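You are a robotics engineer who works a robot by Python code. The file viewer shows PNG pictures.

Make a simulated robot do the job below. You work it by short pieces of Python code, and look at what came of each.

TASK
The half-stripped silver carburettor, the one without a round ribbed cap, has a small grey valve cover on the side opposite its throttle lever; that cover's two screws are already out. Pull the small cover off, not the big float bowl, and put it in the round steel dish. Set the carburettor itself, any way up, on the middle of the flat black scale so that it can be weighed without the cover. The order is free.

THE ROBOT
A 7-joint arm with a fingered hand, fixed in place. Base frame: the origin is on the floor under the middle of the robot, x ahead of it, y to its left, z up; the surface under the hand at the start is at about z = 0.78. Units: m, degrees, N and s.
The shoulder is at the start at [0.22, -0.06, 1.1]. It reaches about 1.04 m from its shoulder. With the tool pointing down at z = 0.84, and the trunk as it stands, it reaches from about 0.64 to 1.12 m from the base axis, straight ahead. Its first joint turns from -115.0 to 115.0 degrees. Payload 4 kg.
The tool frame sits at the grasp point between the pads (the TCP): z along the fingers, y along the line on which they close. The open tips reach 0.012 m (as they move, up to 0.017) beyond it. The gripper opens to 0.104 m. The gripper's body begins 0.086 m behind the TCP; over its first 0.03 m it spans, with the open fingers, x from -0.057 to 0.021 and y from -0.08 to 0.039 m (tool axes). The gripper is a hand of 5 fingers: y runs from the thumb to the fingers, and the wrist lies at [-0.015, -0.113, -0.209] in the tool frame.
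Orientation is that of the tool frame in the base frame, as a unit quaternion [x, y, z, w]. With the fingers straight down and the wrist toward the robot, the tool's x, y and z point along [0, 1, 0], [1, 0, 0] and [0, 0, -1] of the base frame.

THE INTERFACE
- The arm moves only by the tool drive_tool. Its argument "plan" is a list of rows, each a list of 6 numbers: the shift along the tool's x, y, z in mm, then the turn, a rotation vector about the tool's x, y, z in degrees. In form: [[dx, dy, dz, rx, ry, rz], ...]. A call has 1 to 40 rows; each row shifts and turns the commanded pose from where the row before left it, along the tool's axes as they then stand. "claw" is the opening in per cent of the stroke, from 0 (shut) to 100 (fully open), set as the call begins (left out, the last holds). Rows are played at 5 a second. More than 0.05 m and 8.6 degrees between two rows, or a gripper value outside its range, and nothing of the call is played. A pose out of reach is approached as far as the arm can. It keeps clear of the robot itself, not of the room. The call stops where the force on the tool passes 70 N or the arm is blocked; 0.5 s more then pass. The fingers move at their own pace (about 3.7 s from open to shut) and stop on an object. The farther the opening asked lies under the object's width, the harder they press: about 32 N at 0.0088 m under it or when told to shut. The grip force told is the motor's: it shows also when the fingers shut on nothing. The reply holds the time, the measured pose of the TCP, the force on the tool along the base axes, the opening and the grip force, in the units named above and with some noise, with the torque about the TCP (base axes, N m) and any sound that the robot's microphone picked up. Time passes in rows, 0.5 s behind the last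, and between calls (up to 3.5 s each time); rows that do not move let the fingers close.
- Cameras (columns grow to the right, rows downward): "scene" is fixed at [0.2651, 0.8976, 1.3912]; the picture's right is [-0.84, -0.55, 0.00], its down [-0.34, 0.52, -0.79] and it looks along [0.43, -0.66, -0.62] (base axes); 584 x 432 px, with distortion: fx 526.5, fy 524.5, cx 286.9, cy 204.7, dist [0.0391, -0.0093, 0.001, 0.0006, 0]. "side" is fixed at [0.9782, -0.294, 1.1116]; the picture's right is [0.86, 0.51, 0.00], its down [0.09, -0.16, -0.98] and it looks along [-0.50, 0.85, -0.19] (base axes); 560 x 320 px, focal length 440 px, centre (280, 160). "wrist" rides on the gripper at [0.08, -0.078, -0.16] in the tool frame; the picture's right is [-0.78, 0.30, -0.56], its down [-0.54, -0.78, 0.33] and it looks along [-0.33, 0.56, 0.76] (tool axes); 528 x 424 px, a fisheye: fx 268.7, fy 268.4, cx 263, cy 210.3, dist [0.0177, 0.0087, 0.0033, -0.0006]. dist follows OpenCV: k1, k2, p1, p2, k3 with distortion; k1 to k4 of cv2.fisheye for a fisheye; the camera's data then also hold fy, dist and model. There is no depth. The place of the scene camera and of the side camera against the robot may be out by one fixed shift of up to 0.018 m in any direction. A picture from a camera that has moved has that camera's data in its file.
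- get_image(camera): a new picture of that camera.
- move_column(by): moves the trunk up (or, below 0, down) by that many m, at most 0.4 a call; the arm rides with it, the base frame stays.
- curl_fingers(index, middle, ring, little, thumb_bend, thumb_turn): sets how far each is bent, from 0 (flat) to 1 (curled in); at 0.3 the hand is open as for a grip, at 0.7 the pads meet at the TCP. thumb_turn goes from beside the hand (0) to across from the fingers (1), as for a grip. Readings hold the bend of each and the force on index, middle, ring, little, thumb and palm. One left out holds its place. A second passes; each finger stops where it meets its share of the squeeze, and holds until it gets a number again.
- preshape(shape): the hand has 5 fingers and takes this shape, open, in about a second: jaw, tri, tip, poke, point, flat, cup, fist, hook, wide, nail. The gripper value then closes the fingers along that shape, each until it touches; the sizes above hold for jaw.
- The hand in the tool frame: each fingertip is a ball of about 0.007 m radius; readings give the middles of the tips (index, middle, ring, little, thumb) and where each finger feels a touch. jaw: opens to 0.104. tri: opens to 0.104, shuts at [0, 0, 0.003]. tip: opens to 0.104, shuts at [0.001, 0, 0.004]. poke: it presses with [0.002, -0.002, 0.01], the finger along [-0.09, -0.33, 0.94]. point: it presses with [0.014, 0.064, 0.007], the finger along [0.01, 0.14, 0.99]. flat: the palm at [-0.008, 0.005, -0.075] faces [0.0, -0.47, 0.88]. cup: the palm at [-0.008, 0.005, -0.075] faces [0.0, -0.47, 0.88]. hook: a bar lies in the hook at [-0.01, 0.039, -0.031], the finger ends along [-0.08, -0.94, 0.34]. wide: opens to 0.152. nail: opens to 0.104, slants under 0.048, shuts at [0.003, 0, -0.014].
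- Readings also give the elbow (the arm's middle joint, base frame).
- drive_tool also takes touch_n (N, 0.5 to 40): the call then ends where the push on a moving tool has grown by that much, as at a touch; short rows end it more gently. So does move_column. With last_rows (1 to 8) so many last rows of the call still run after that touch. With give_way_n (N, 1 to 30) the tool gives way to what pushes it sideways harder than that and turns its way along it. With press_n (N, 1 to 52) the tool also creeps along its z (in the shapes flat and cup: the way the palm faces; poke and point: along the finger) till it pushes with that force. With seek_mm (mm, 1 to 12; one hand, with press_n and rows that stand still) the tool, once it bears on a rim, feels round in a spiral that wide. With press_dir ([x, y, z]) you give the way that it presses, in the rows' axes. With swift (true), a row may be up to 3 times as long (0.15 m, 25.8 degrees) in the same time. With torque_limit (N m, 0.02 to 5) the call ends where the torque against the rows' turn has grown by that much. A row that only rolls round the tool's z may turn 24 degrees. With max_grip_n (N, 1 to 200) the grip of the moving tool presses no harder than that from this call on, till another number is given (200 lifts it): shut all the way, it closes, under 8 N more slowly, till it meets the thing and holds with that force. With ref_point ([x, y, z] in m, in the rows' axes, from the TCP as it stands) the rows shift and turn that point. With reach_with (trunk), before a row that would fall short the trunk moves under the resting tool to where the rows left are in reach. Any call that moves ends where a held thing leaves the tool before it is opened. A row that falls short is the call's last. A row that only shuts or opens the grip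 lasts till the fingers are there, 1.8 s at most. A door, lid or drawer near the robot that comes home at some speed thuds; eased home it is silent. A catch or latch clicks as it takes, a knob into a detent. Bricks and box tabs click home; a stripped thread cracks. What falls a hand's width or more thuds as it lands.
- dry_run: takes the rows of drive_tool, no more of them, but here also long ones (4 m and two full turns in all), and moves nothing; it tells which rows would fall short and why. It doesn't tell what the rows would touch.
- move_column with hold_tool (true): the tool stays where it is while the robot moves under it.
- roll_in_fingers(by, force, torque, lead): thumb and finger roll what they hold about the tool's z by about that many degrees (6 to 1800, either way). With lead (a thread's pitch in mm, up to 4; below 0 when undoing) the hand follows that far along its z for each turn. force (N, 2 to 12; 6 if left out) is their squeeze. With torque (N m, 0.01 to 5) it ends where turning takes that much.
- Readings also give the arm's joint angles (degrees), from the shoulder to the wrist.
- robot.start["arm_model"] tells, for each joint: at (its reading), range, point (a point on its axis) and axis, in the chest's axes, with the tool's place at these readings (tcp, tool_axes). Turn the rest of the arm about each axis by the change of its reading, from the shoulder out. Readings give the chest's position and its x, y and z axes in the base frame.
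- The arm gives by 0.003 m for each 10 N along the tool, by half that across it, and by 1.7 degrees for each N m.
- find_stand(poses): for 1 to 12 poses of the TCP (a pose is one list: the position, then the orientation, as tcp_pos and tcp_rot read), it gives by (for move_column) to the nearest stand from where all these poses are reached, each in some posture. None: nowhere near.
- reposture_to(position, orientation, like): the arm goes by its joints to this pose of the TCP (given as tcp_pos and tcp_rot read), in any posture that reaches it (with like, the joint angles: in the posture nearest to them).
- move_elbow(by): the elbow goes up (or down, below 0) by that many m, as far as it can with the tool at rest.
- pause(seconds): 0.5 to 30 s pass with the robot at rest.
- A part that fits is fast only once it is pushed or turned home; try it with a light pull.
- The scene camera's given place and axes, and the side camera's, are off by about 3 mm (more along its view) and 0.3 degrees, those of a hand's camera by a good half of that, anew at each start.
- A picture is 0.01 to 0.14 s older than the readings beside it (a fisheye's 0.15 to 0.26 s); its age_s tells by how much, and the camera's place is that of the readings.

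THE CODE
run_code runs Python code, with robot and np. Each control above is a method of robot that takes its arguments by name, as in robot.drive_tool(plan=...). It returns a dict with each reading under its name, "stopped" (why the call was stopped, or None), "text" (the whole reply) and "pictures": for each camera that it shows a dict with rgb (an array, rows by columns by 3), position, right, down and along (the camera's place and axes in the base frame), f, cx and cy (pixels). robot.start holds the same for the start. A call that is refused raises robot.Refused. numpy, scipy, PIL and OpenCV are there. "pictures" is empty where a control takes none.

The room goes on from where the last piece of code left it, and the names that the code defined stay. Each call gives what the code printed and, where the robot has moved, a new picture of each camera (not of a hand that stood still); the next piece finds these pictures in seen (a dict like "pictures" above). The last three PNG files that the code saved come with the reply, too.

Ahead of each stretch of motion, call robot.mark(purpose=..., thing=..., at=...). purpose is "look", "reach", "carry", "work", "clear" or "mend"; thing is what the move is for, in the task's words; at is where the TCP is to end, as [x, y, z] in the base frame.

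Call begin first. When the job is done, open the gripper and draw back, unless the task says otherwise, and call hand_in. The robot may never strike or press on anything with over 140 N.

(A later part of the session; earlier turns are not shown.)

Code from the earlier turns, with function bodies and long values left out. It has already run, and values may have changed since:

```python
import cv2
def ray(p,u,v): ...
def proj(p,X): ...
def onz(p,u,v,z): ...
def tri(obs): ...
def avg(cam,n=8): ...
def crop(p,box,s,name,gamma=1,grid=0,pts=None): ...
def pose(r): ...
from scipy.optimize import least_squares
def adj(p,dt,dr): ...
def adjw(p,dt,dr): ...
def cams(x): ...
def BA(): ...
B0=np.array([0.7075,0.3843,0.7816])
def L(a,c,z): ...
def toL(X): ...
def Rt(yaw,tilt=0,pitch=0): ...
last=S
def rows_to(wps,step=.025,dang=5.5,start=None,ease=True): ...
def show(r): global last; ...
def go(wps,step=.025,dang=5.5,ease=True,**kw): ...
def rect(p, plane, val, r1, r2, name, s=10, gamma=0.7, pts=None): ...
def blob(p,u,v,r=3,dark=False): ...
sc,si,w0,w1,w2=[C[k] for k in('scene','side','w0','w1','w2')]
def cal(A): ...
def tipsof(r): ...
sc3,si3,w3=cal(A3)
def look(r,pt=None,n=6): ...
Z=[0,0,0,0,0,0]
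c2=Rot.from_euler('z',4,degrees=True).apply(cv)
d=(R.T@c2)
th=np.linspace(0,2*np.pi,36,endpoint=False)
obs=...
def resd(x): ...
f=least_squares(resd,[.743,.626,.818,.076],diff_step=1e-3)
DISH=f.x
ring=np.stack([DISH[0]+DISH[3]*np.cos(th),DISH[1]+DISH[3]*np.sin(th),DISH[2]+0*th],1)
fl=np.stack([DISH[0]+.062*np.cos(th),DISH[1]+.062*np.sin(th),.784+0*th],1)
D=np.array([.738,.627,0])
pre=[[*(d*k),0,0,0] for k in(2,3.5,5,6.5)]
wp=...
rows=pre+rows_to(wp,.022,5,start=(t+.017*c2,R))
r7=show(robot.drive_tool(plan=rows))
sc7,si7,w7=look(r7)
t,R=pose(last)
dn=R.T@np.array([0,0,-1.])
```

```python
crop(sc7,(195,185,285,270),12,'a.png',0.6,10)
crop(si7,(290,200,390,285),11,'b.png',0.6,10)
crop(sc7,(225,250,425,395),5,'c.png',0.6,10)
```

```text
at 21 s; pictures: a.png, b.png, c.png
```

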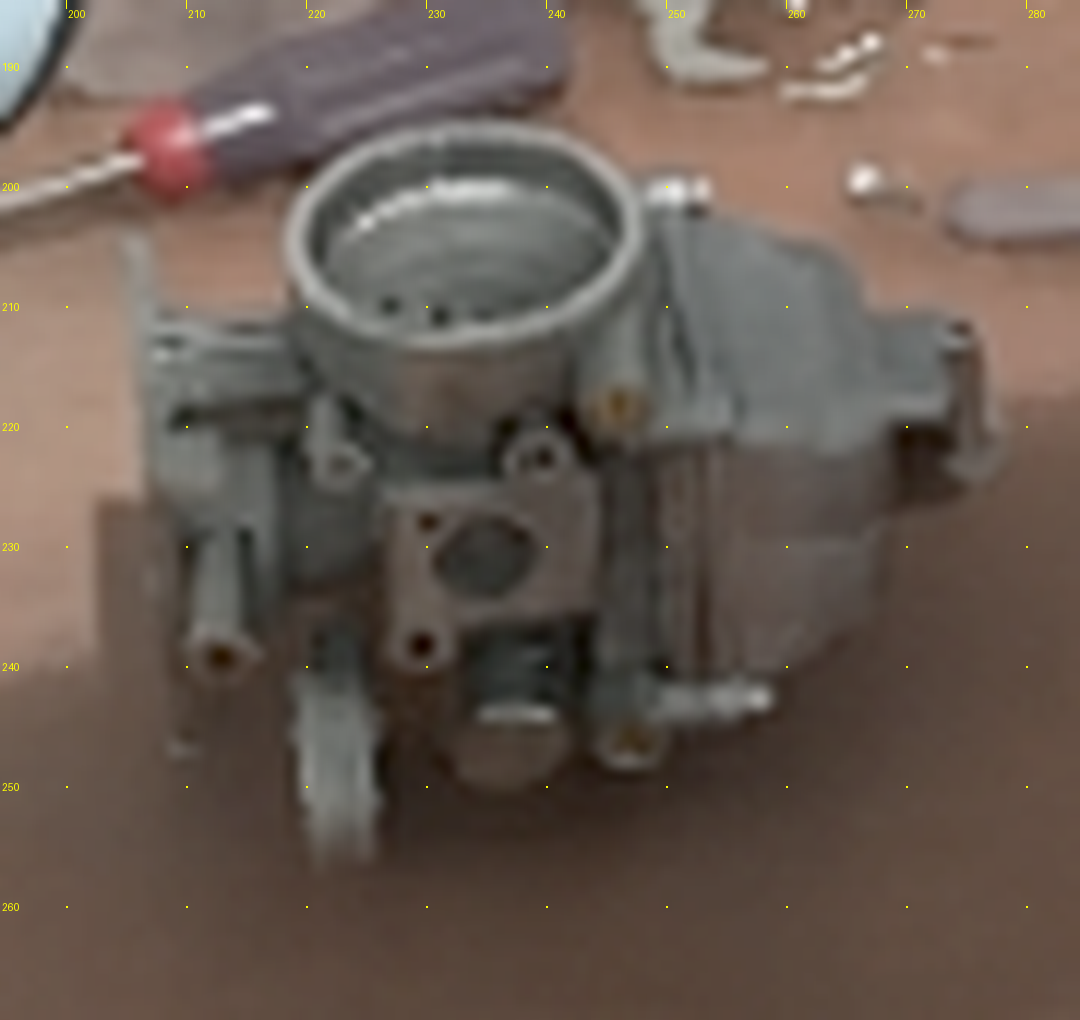

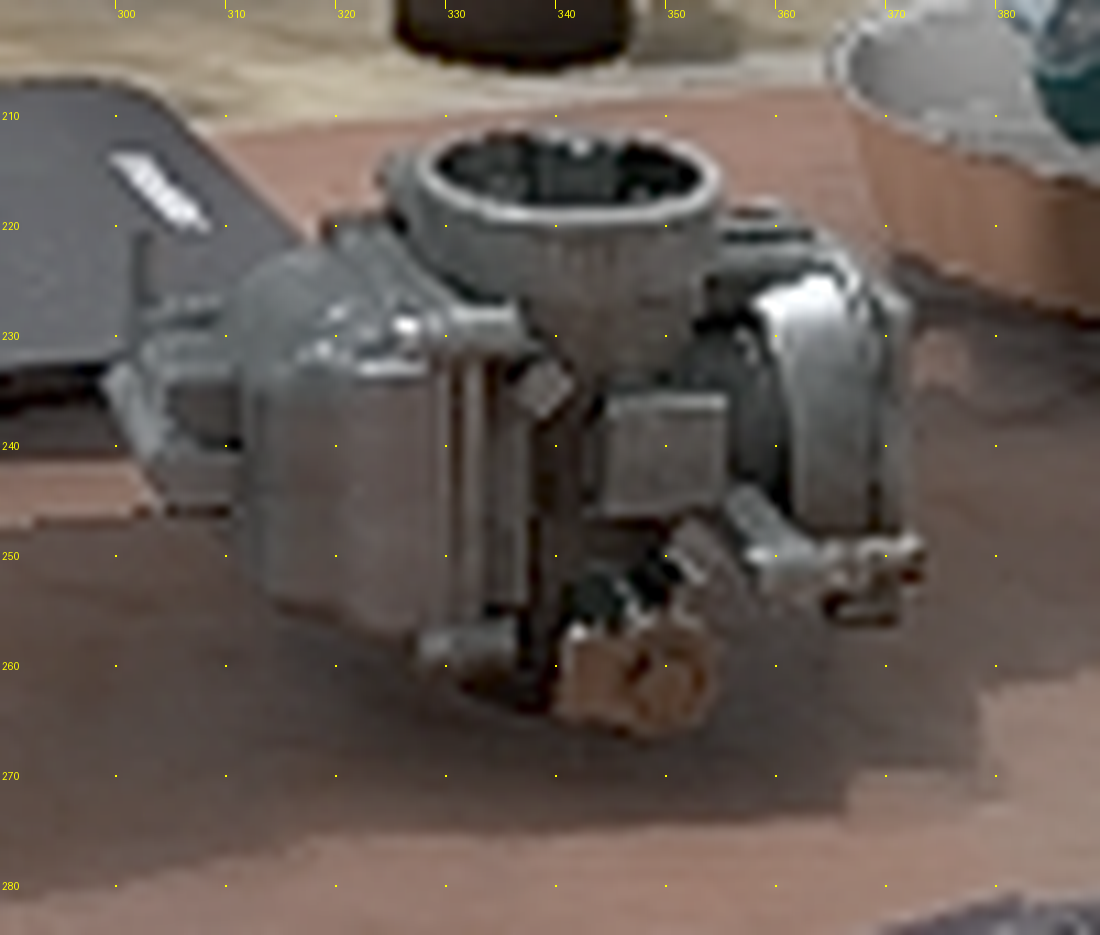

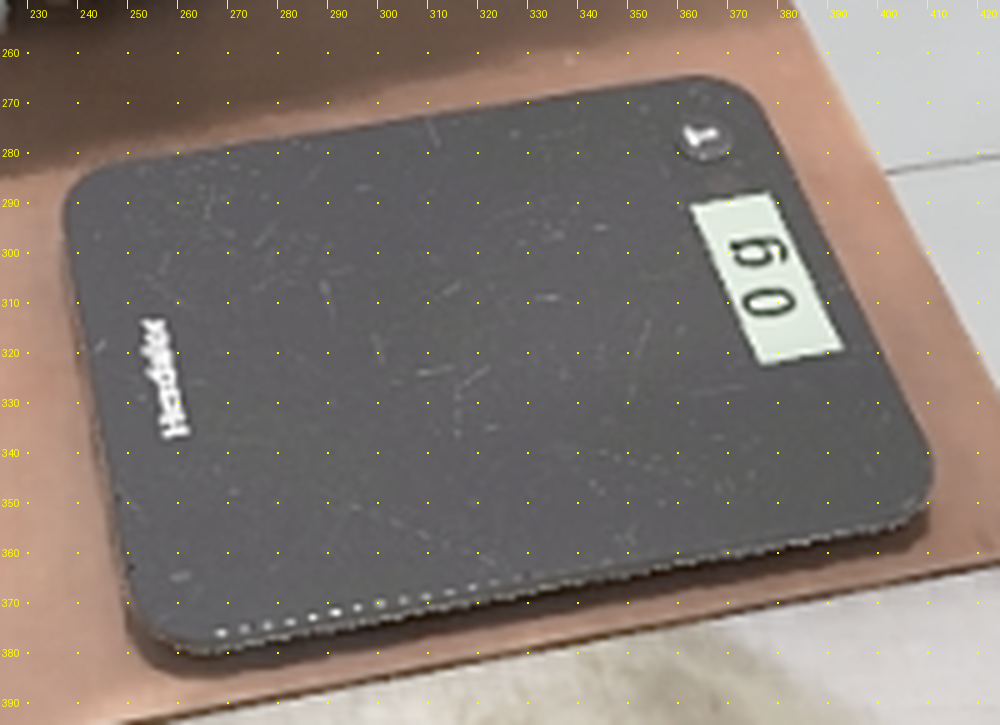

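```python
M=[((0.0376,0.0429,0.0488),(210,237.3),(212.9,239.2)),((0.0189,0.026,0.0652),(221.2,221.7),(222.7,223)),((-0.0173,0.0315,0.0748),(244.3,218.2),(246,218.2)),((-0.0165,0.0307,0.0142),(245.7,246.3),(247,246.3)),((-0.0014,0.0017,0.0815),(233,203.1),(233.3,204)),((-.025,-.023,.068),(250.5,200.3),(249.7,200.3)),((.0102,.016,.0834),(226,208.6),(227,209.8))]
Pa=np.array([onz(sc,*m[1],B0[2]+m[0][2])[:2] for m in M]);Pb=np.array([onz(sc,*m[2],B0[2]+m[0][2])[:2] for m in M])
def r2d(a):return np.array([[np.cos(a),-np.sin(a)],[np.sin(a),np.cos(a)]])
f=least_squares(lambda x:((Pa-B0[:2])@r2d(x[2]).T+B0[:2]+x[:2]-Pb).ravel(),[0,0,0]);print(f.x[:2],np.degrees(f.x[2]),f.fun)
B0=B0+[f.x[0],f.x[1],0];ang=np.radians(38.7)+f.x[2]
av=np.array([np.cos(ang),np.sin(ang),0]);cv=np.array([-np.sin(ang),np.cos(ang),0]);YAW=np.degrees(ang);print(B0,YAW)
# scale
print('logo',tri([(sc,257.3,325),(si,303.8,216.7),(w2,32,173.5),(w3,35,143.5)]))
def line(a,b):return np.cross([*onz(sc,*a,.80)[:2],1],[*onz(sc,*b,.80)[:2],1])
E=[line((255,280.7),(355,265)),line((380,277.5),(408,333)),line((395,355),(275,378)),line((248,360),(238,300))]
K4=np.array([np.cross(E[i],E[(i+1)%4]) for i in range(4)]);K4=K4[:,:2]/K4[:,2:];print(K4,K4.mean(0),np.linalg.norm(K4-np.roll(K4,1,0),axis=1))
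t,R=pose(last)
robot.mark(purpose='clear',thing='small grey valve cover',at=[.73,.58,.905])
r=show(robot.drive_tool(plan=[Z,Z,Z,Z],claw=42))
r9=go([(t+[0,0,.035],None),([.73,.58,.905],Rt(55,0))],step=.022,claw=60)
sc9,si9,w9=look(r9,np.array([.738,.627,.795]))
```

```text
[-0.0015  0.0014] 4.716097435704801 [ 0.0005  0.0005 -0.0002  0.     -0.0003  0.0001 -0.0008 -0.0001  0.0003 -0.0002  0.0003  0.0001  0.0001 -0.0003]
[0.706  0.3857 0.7816] 43.416097435704806
logo (array([0.5631, 0.5209, 0.7997]), [0.0004, 0.0009, 0.0009, 0.0004])
[[0.4842 0.3228]
 [0.3628 0.4408]
 [0.516  0.5978]
 [0.6354 0.4765]] [0.4996 0.4595] [0.2156 0.1694 0.2193 0.1702]
{'stopped': None, 'time_s': 22.9, 'tcp_pos': [0.7391, 0.6267, 0.8209], 'force': [0.3, -0.2, 0.8], 'ft_torque': [0.01, 0.03, -0.02], 'grip_width': 0.0443, 'grasp_force': 0.1, 'finger forces': [0.0, 0.1, 0.1, 0.0, 0.1, 0.0], 'bend': [0.53, 0.93, 0.95, 0.96, 0.53, 1.0], 'joint angles': [-61.6, 71.1, -21.4, 55.7, 35.4, 20.2, -5.3]} L [0.1897 0.1523 0.0393]
{'mean force': [0.11, -0.11, 0.19], "joints allow a turn about the tool's z of": [50.0, -60.0]}
{'stopped': None, 'time_s': 24.8, 'tcp_pos': [0.7291, 0.5817, 0.9052], 'force': [0.6, 0.0, -0.3], 'ft_torque': [-0.01, 0.0, -0.03], 'grip_width': 0.0593, 'grasp_force': 0.0, 'finger forces': [0.1, 0.0, 0.1, 0.1, 0.0, 0.1], 'bend': [0.46, 0.93, 0.95, 0.96, 0.48, 1.0], 'joint angles': [-55.0, 56.8, -9.6, 68.7, 29.4, 19.9, -27.3]} L [0.1515 0.1264 0.1236]
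{"joints allow a turn about the tool's z of": [80.0, -60.0]}
tips [[0.1896 0.1341 0.1196]
 [0.1134 0.1187 0.1212]]
at 25 s; pictures: scene, wrist, side, a.png, b.png, c.png
```

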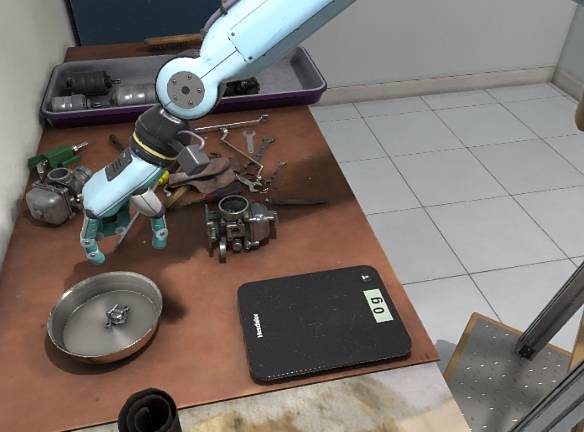

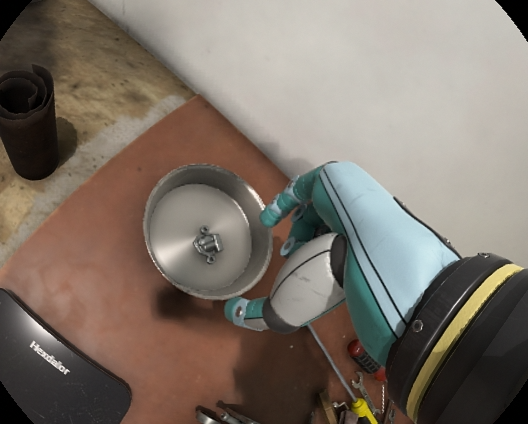

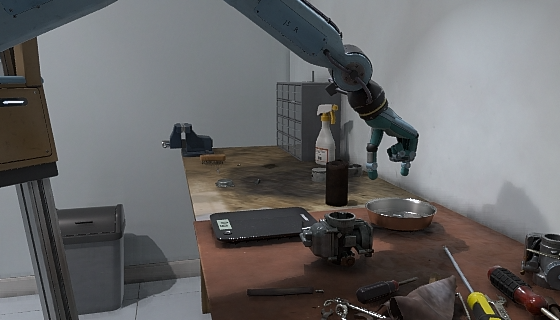

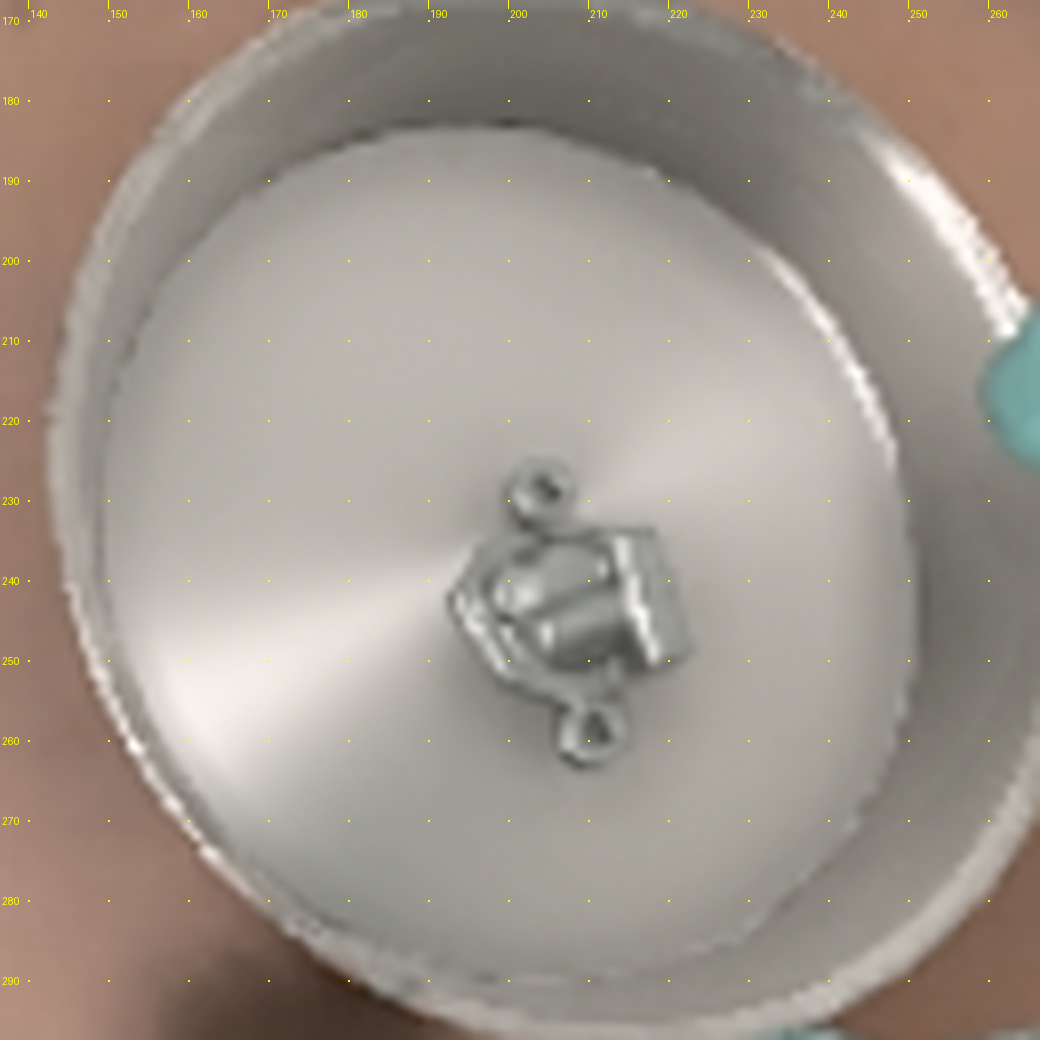

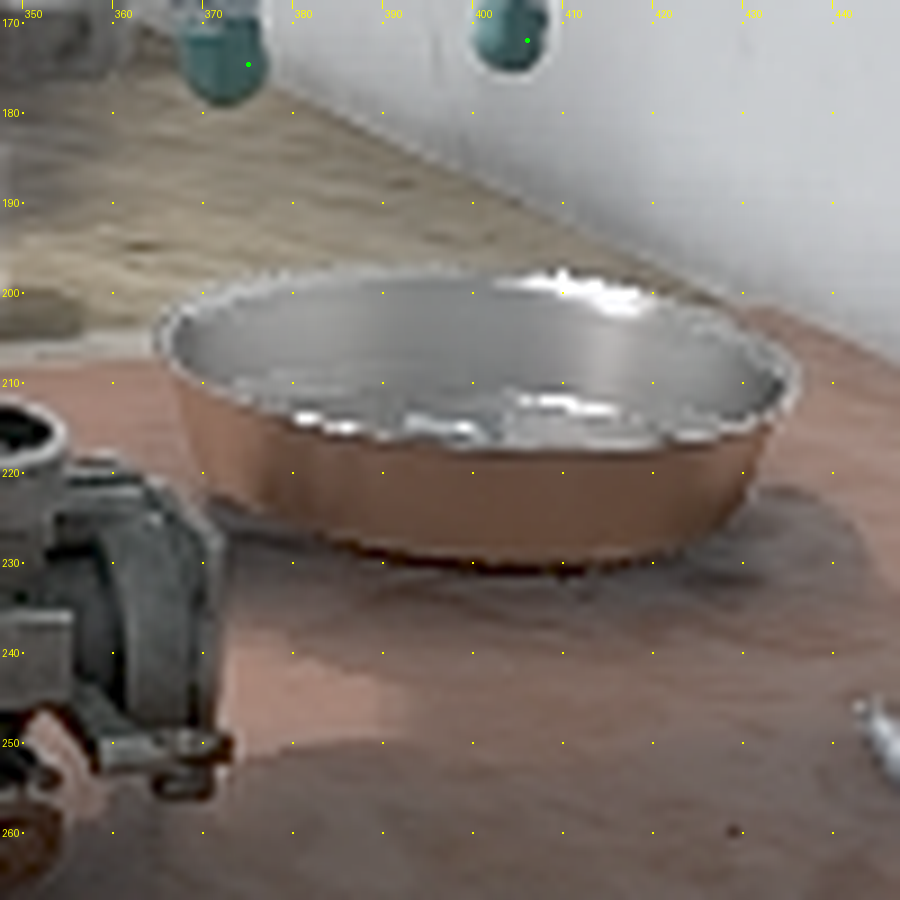

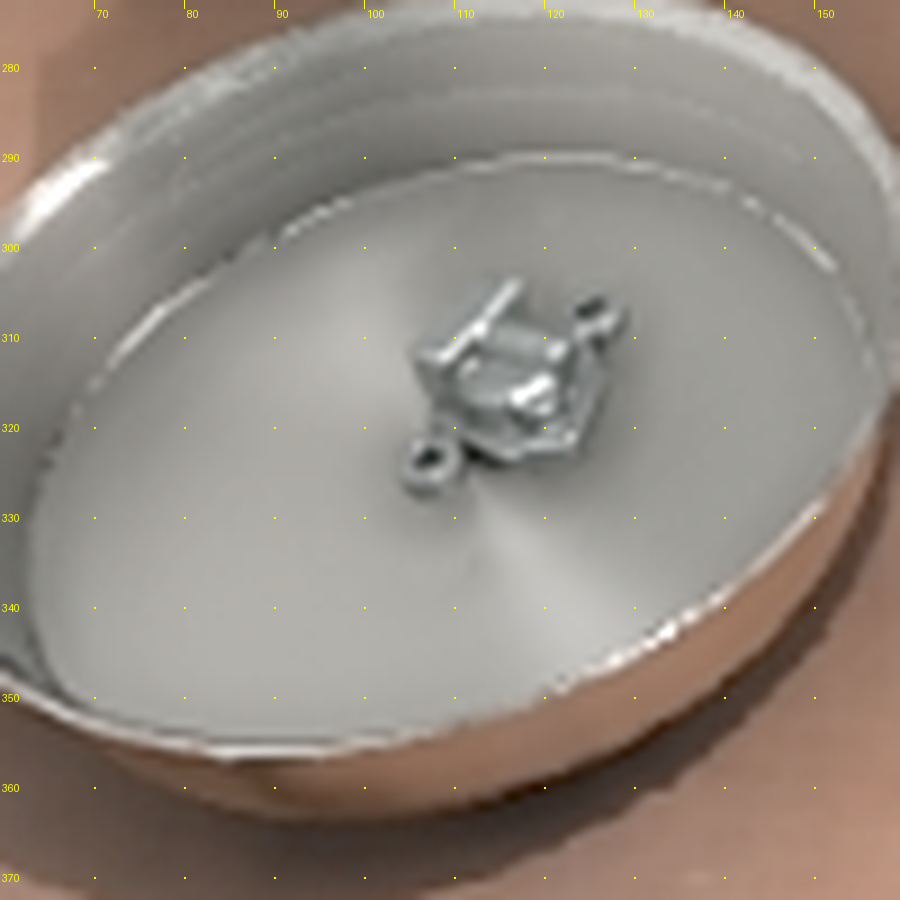

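```python
RC=Rt(YAW+90,0); GC=L(0.0005,0.003,0.049)
robot.mark(purpose='reach',thing='carburettor',at=GC.tolist())
wp=[(L(0.025,0.025,0.128),Rt(YAW+78)),(GC+[0,0,.055],RC)]
dr=robot.dry_run(plan=rows_to(wp+[(GC,None)],.025,7))['text'];print(dr)
assert 'every row' in dr
show(robot.preshape(shape='jaw'))
r10=go(wp,.025,7,claw=84,max_grip_n=25);print(r10['fingertips'],toL(tipsof(r10)),r10['elbow'])
sc10,si10,w10=look(r10,L(0,0,.07))
pts=np.array([L(-.005,-.024,.052),L(.016,-.024,.052),L(-.005,-.024,.036),L(.016,-.024,.036),L(-.0014,.0017,.0815),L(.0102,.016,.0834),L(.0034,.0194,.0835)])
u,v=proj(w10,L(0,0,.06))[0].astype(int);crop(w10,(u-90,v-90,u+90,v+90),6,'a.png',.6,10,pts)
```

```text
every row is in reach
fingertips at the last pose, as now bent (base frame): [[0.678, 0.414, 0.826], [0.714, 0.39, 0.877], [0.727, 0.399, 0.885], [0.736, 0.406, 0.891], [0.731, 0.358, 0.827]]
{'stopped': None, 'time_s': 25.7, 'tcp_pos': [0.7294, 0.5814, 0.9049], 'force': [-0.2, 0.4, 0.9], 'ft_torque': [0.02, -0.01, 0.01], 'grip_width': 0.0998, 'grasp_force': 0.0, 'finger forces': [0.0, 0.0, 0.0, 0.0, 0.1, 0.0], 'bend': [0.31, 0.33, 0.36, 0.42, 0.33, 0.97], 'joint angles': [-54.9, 56.9, -9.7, 68.6, 29.4, 20.0, -27.2]} L [0.1515 0.126  0.1233]
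{'stopped': None, 'time_s': 29.2, 'tcp_pos': [0.7043, 0.3872, 0.8835], 'force': [-0.1, -0.1, 0.9], 'ft_torque': [-0.01, 0.02, 0.03], 'grip_width': 0.0868, 'grasp_force': 0.2, 'finger forces': [0.0, 0.1, 0.0, 0.0, 0.0, 0.0], 'bend': [0.36, 0.36, 0.36, 0.37, 0.37, 0.98], 'joint angles': [-15.6, 59.6, 31.7, 75.0, 11.4, 56.3, -105.9]} L [-0.0002  0.0022  0.1019]
{"joints allow a turn about the tool's z of": [360.0, -100.0]}
[[0.0056, 0.0505, 0.0031], [-0.0114, 0.0511, 0.0037], [-0.0281, 0.0523, 0.0002], [-0.0416, 0.0492, -0.0158], [0.0009, -0.0507, 0.0025]] [[-0.0058  0.0527  0.0988]
 [ 0.0112  0.0533  0.0982]
 [ 0.0279  0.0545  0.1017]
 [ 0.0414  0.0514  0.1177]
 [-0.0011 -0.0485  0.0994]] [0.5841, 0.0655, 1.2844]
tips [[-0.0058  0.0527  0.0988]
 [-0.0011 -0.0485  0.0994]]
at 29 s; pictures: scene, wrist, side, b.png, c.png, a.png
```

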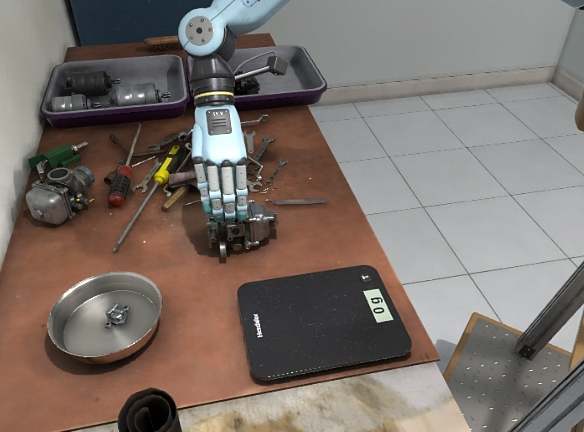

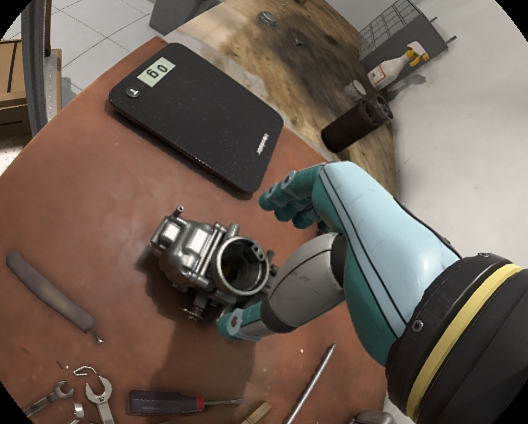

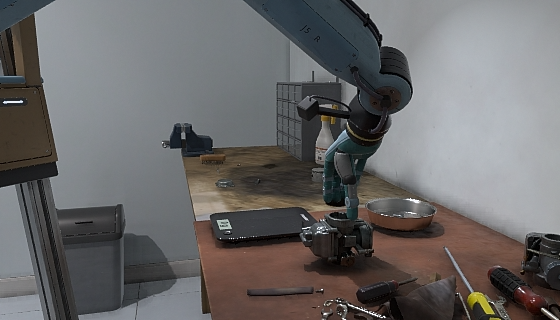

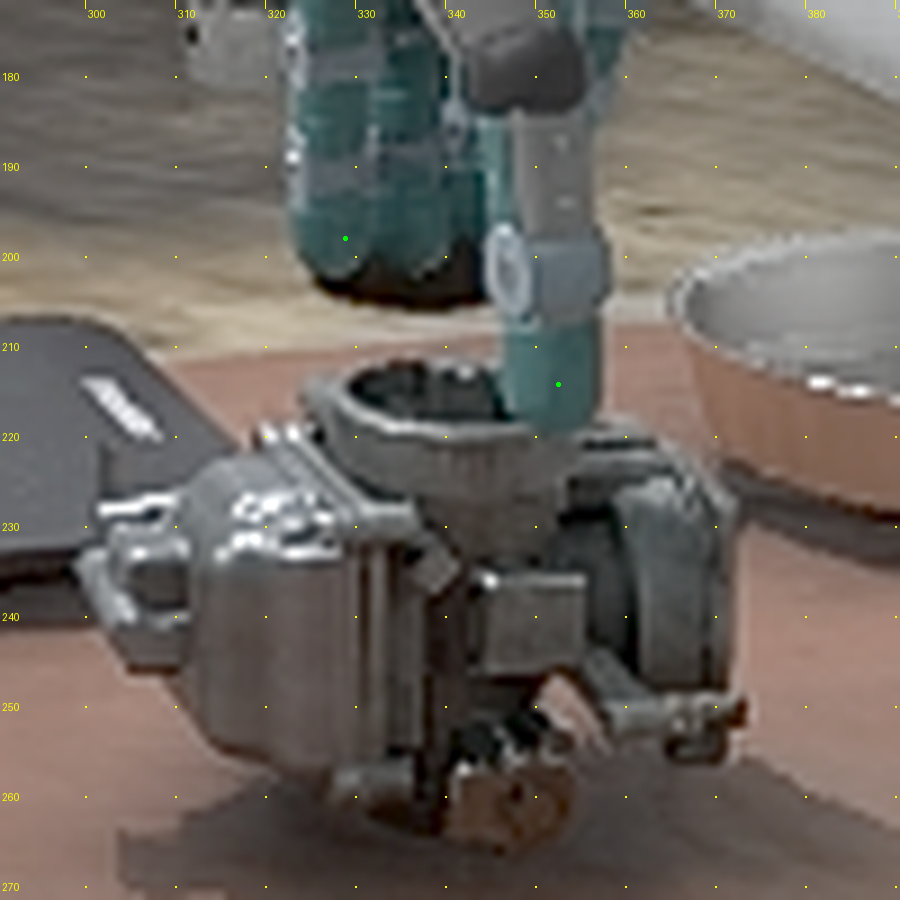

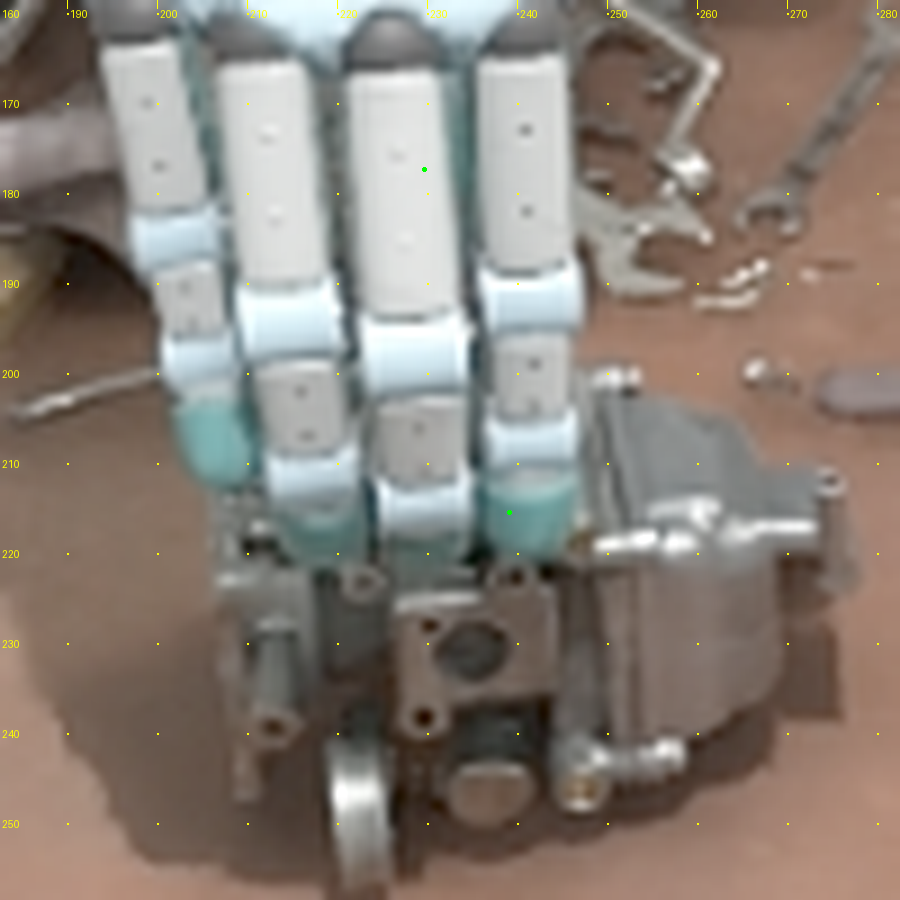

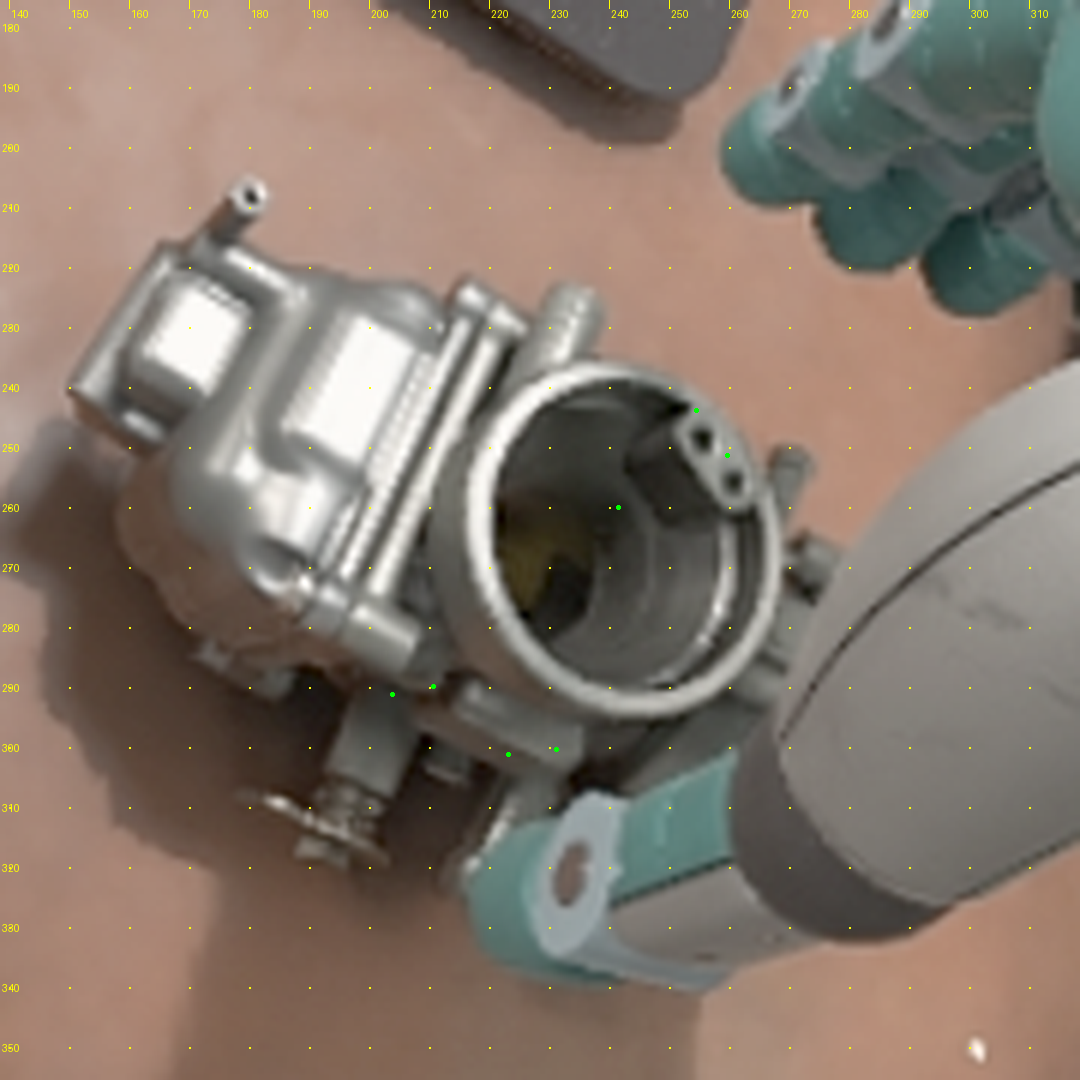

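```python
GC=L(0.0025,0.0015,0.050)
r11=go([(GC+[0,0,.018],RC)],.012)
r11=go([(GC,RC)],.005,touch_n=4,ease=False);print(toL(tipsof(r11)))
sc11,si11,w11=look(r11,L(0,0,.06))
```

```text
{'stopped': None, 'time_s': 30.6, 'tcp_pos': [0.7069, 0.3871, 0.8514], 'force': [-0.4, 0.3, 0.0], 'ft_torque': [0.0, -0.01, 0.04], 'grip_width': 0.0868, 'grasp_force': 0.0, 'finger forces': [0.0, 0.1, 0.0, 0.0, 0.1, 0.0], 'bend': [0.36, 0.36, 0.36, 0.37, 0.37, 0.98], 'joint angles': [-15.9, 62.8, 31.4, 74.1, 10.7, 54.5, -107.0]} L [0.0016 0.0004 0.0698]
{"joints allow a turn about the tool's z of": [360.0, -100.0]}
{'stopped': None, 'time_s': 31.9, 'tcp_pos': [0.7067, 0.3888, 0.8306], 'force': [-0.1, 0.6, 0.0], 'ft_torque': [-0.02, -0.02, -0.01], 'grip_width': 0.0868, 'grasp_force': 0.1, 'finger forces': [0.1, 0.0, 0.1, 0.1, 0.1, 0.1], 'bend': [0.36, 0.36, 0.36, 0.37, 0.37, 0.98], 'joint angles': [-16.1, 64.7, 31.2, 73.7, 10.3, 53.3, -107.6]} L [0.0026 0.0017 0.049 ]
{"joints allow a turn about the tool's z of": [360.0, -100.0]}
[[-0.003   0.0522  0.0459]
 [ 0.014   0.0528  0.0453]
 [ 0.0307  0.054   0.0488]
 [ 0.0442  0.0509  0.0648]
 [ 0.0017 -0.049   0.0465]]
tips [[-0.003   0.0522  0.0459]
 [ 0.0017 -0.049   0.0465]]
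at 32 s; pictures: scene, wrist, side, a.png, b.png, c.png
```

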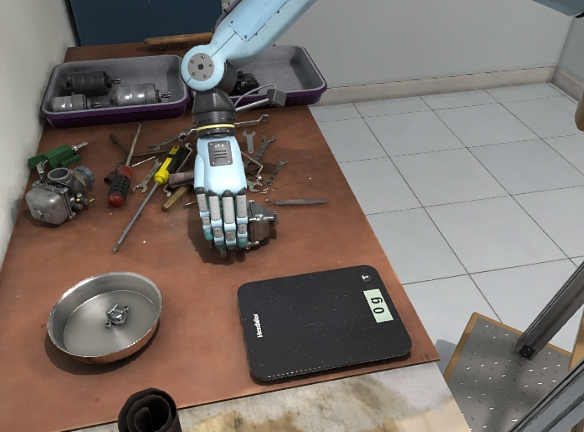

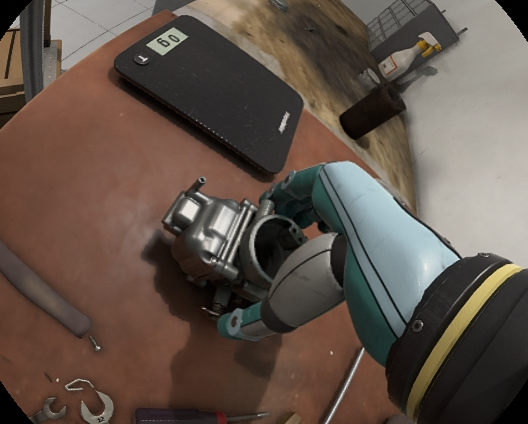

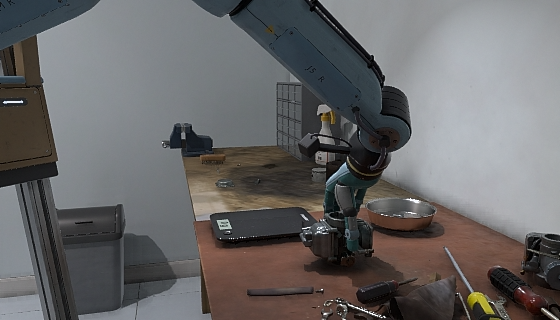

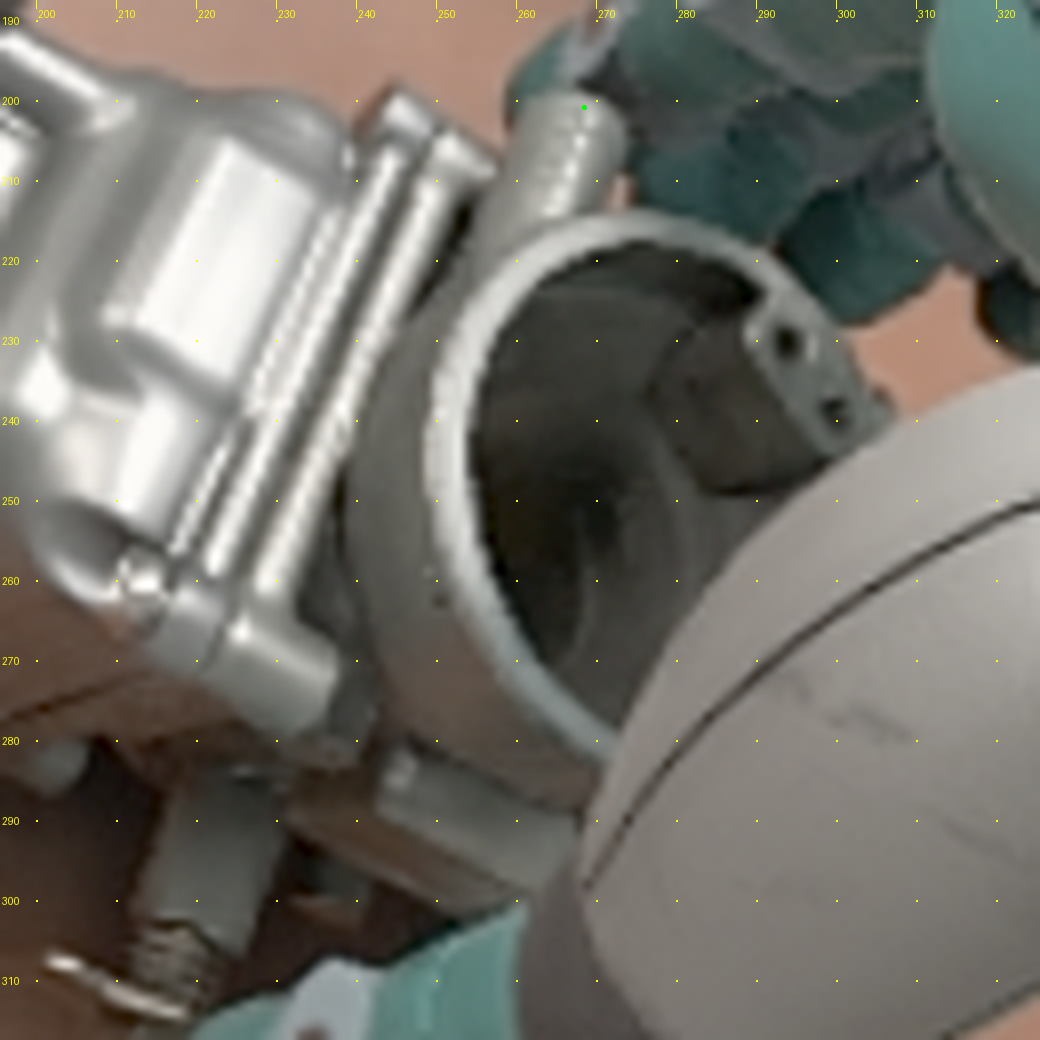

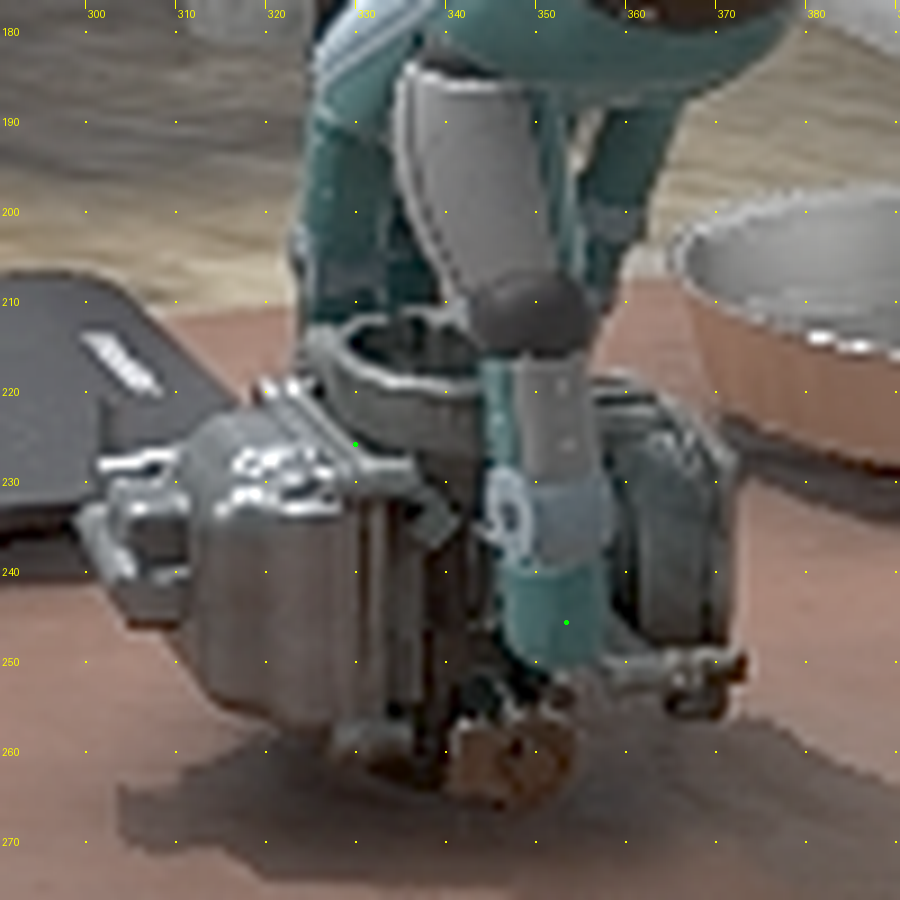

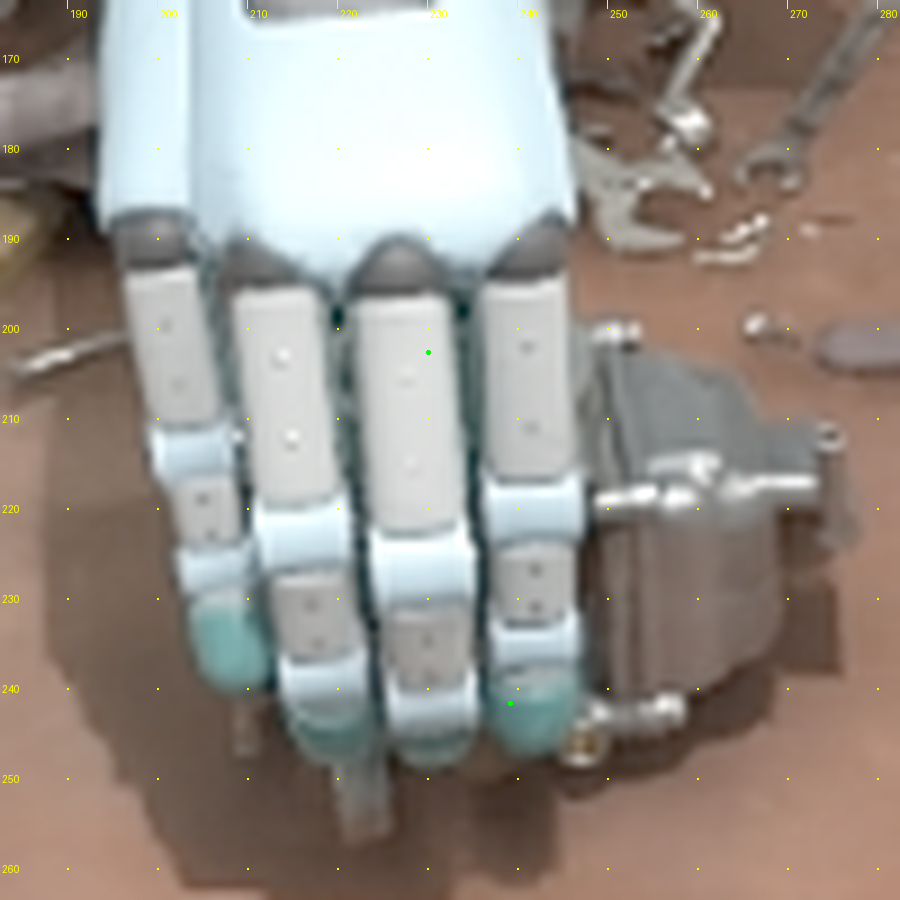

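```python
r12=show(robot.curl_fingers(index=.7,middle=.7,thumb_bend=.7));print(r12['text']);print(toL(tipsof(r12)))
sc12,si12,w12=look(r12,L(0,0,.06))
```

```text
{'stopped': None, 'time_s': 33.1, 'tcp_pos': [0.7063, 0.3875, 0.8324], 'force': [-1.2, -1.9, 3.5], 'ft_torque': [-0.19, -0.06, 0.0], 'grip_width': 0.0478, 'grasp_force': 18.1, 'finger forces': [9.5, 7.9, 1.3, 0.1, 17.7, 0.0], 'bend': [0.44, 0.44, 0.35, 0.37, 0.35, 1.0], 'joint angles': [-16.2, 64.4, 31.1, 73.8, 10.2, 53.3, -107.4]} L [0.0014 0.0011 0.0508]
{'mean force': [0.09, -0.95, 1.56], 'touch': [[0.0118, 0.0342, -0.0189], [-0.014, 0.0358, 0.0105], [-0.0319, 0.049, 0.0008], None, [0.0001, -0.0198, 0.0054]]}
time_s: 33.1
tcp_pos: [0.7063, 0.3875, 0.8324]
tcp_rot: [-0.368, 0.93, -0.001, 0.001]
force: [-1.2, -1.9, 3.5]
mean force: [0.09, -0.95, 1.56]
ft_torque: [-0.19, -0.06, 0.0]
grip_width: 0.0478
grasp_force: 18.1
shape: fingers
bend: [0.44, 0.44, 0.35, 0.37, 0.35, 1.0]
finger forces: [9.5, 7.9, 1.3, 0.1, 17.7, 0.0]
fingertips: [[0.0091, 0.0387, 0.0073], [-0.0131, 0.039, 0.0092], [-0.027, 0.053, 0.0005], [-0.0416, 0.0492, -0.0158], [0.002, -0.0258, 0.0066]]
touch: [[0.0118, 0.0342, -0.0189], [-0.014, 0.0358, 0.0105], [-0.0319, 0.049, 0.0008], -, [0.0001, -0.0198, 0.0054]]
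joint angles: [-16.2, 64.4, 31.1, 73.8, 10.2, 53.3, -107.4]
elbow: [0.5971, 0.07, 1.2518]
trunk travel left (down, up): [-0.635, 0.275]
chest position: [0.221, -0.0003, 1.0992]
chest axes: [[1.0, 0.0, -0.001], [0.0, 1.0, -0.0002], [0.001, 0.0002, 1.0]]
[[-0.0075  0.0398  0.0434]
 [ 0.0147  0.04    0.0415]
 [ 0.0287  0.0539  0.0502]
 [ 0.0432  0.0501  0.0665]
 [-0.0007 -0.0248  0.0443]]
tips [[-0.0075  0.0398  0.0434]
 [-0.0007 -0.0248  0.0443]]
at 33 s; pictures: scene, wrist, side, a.png, b.png, c.png
```

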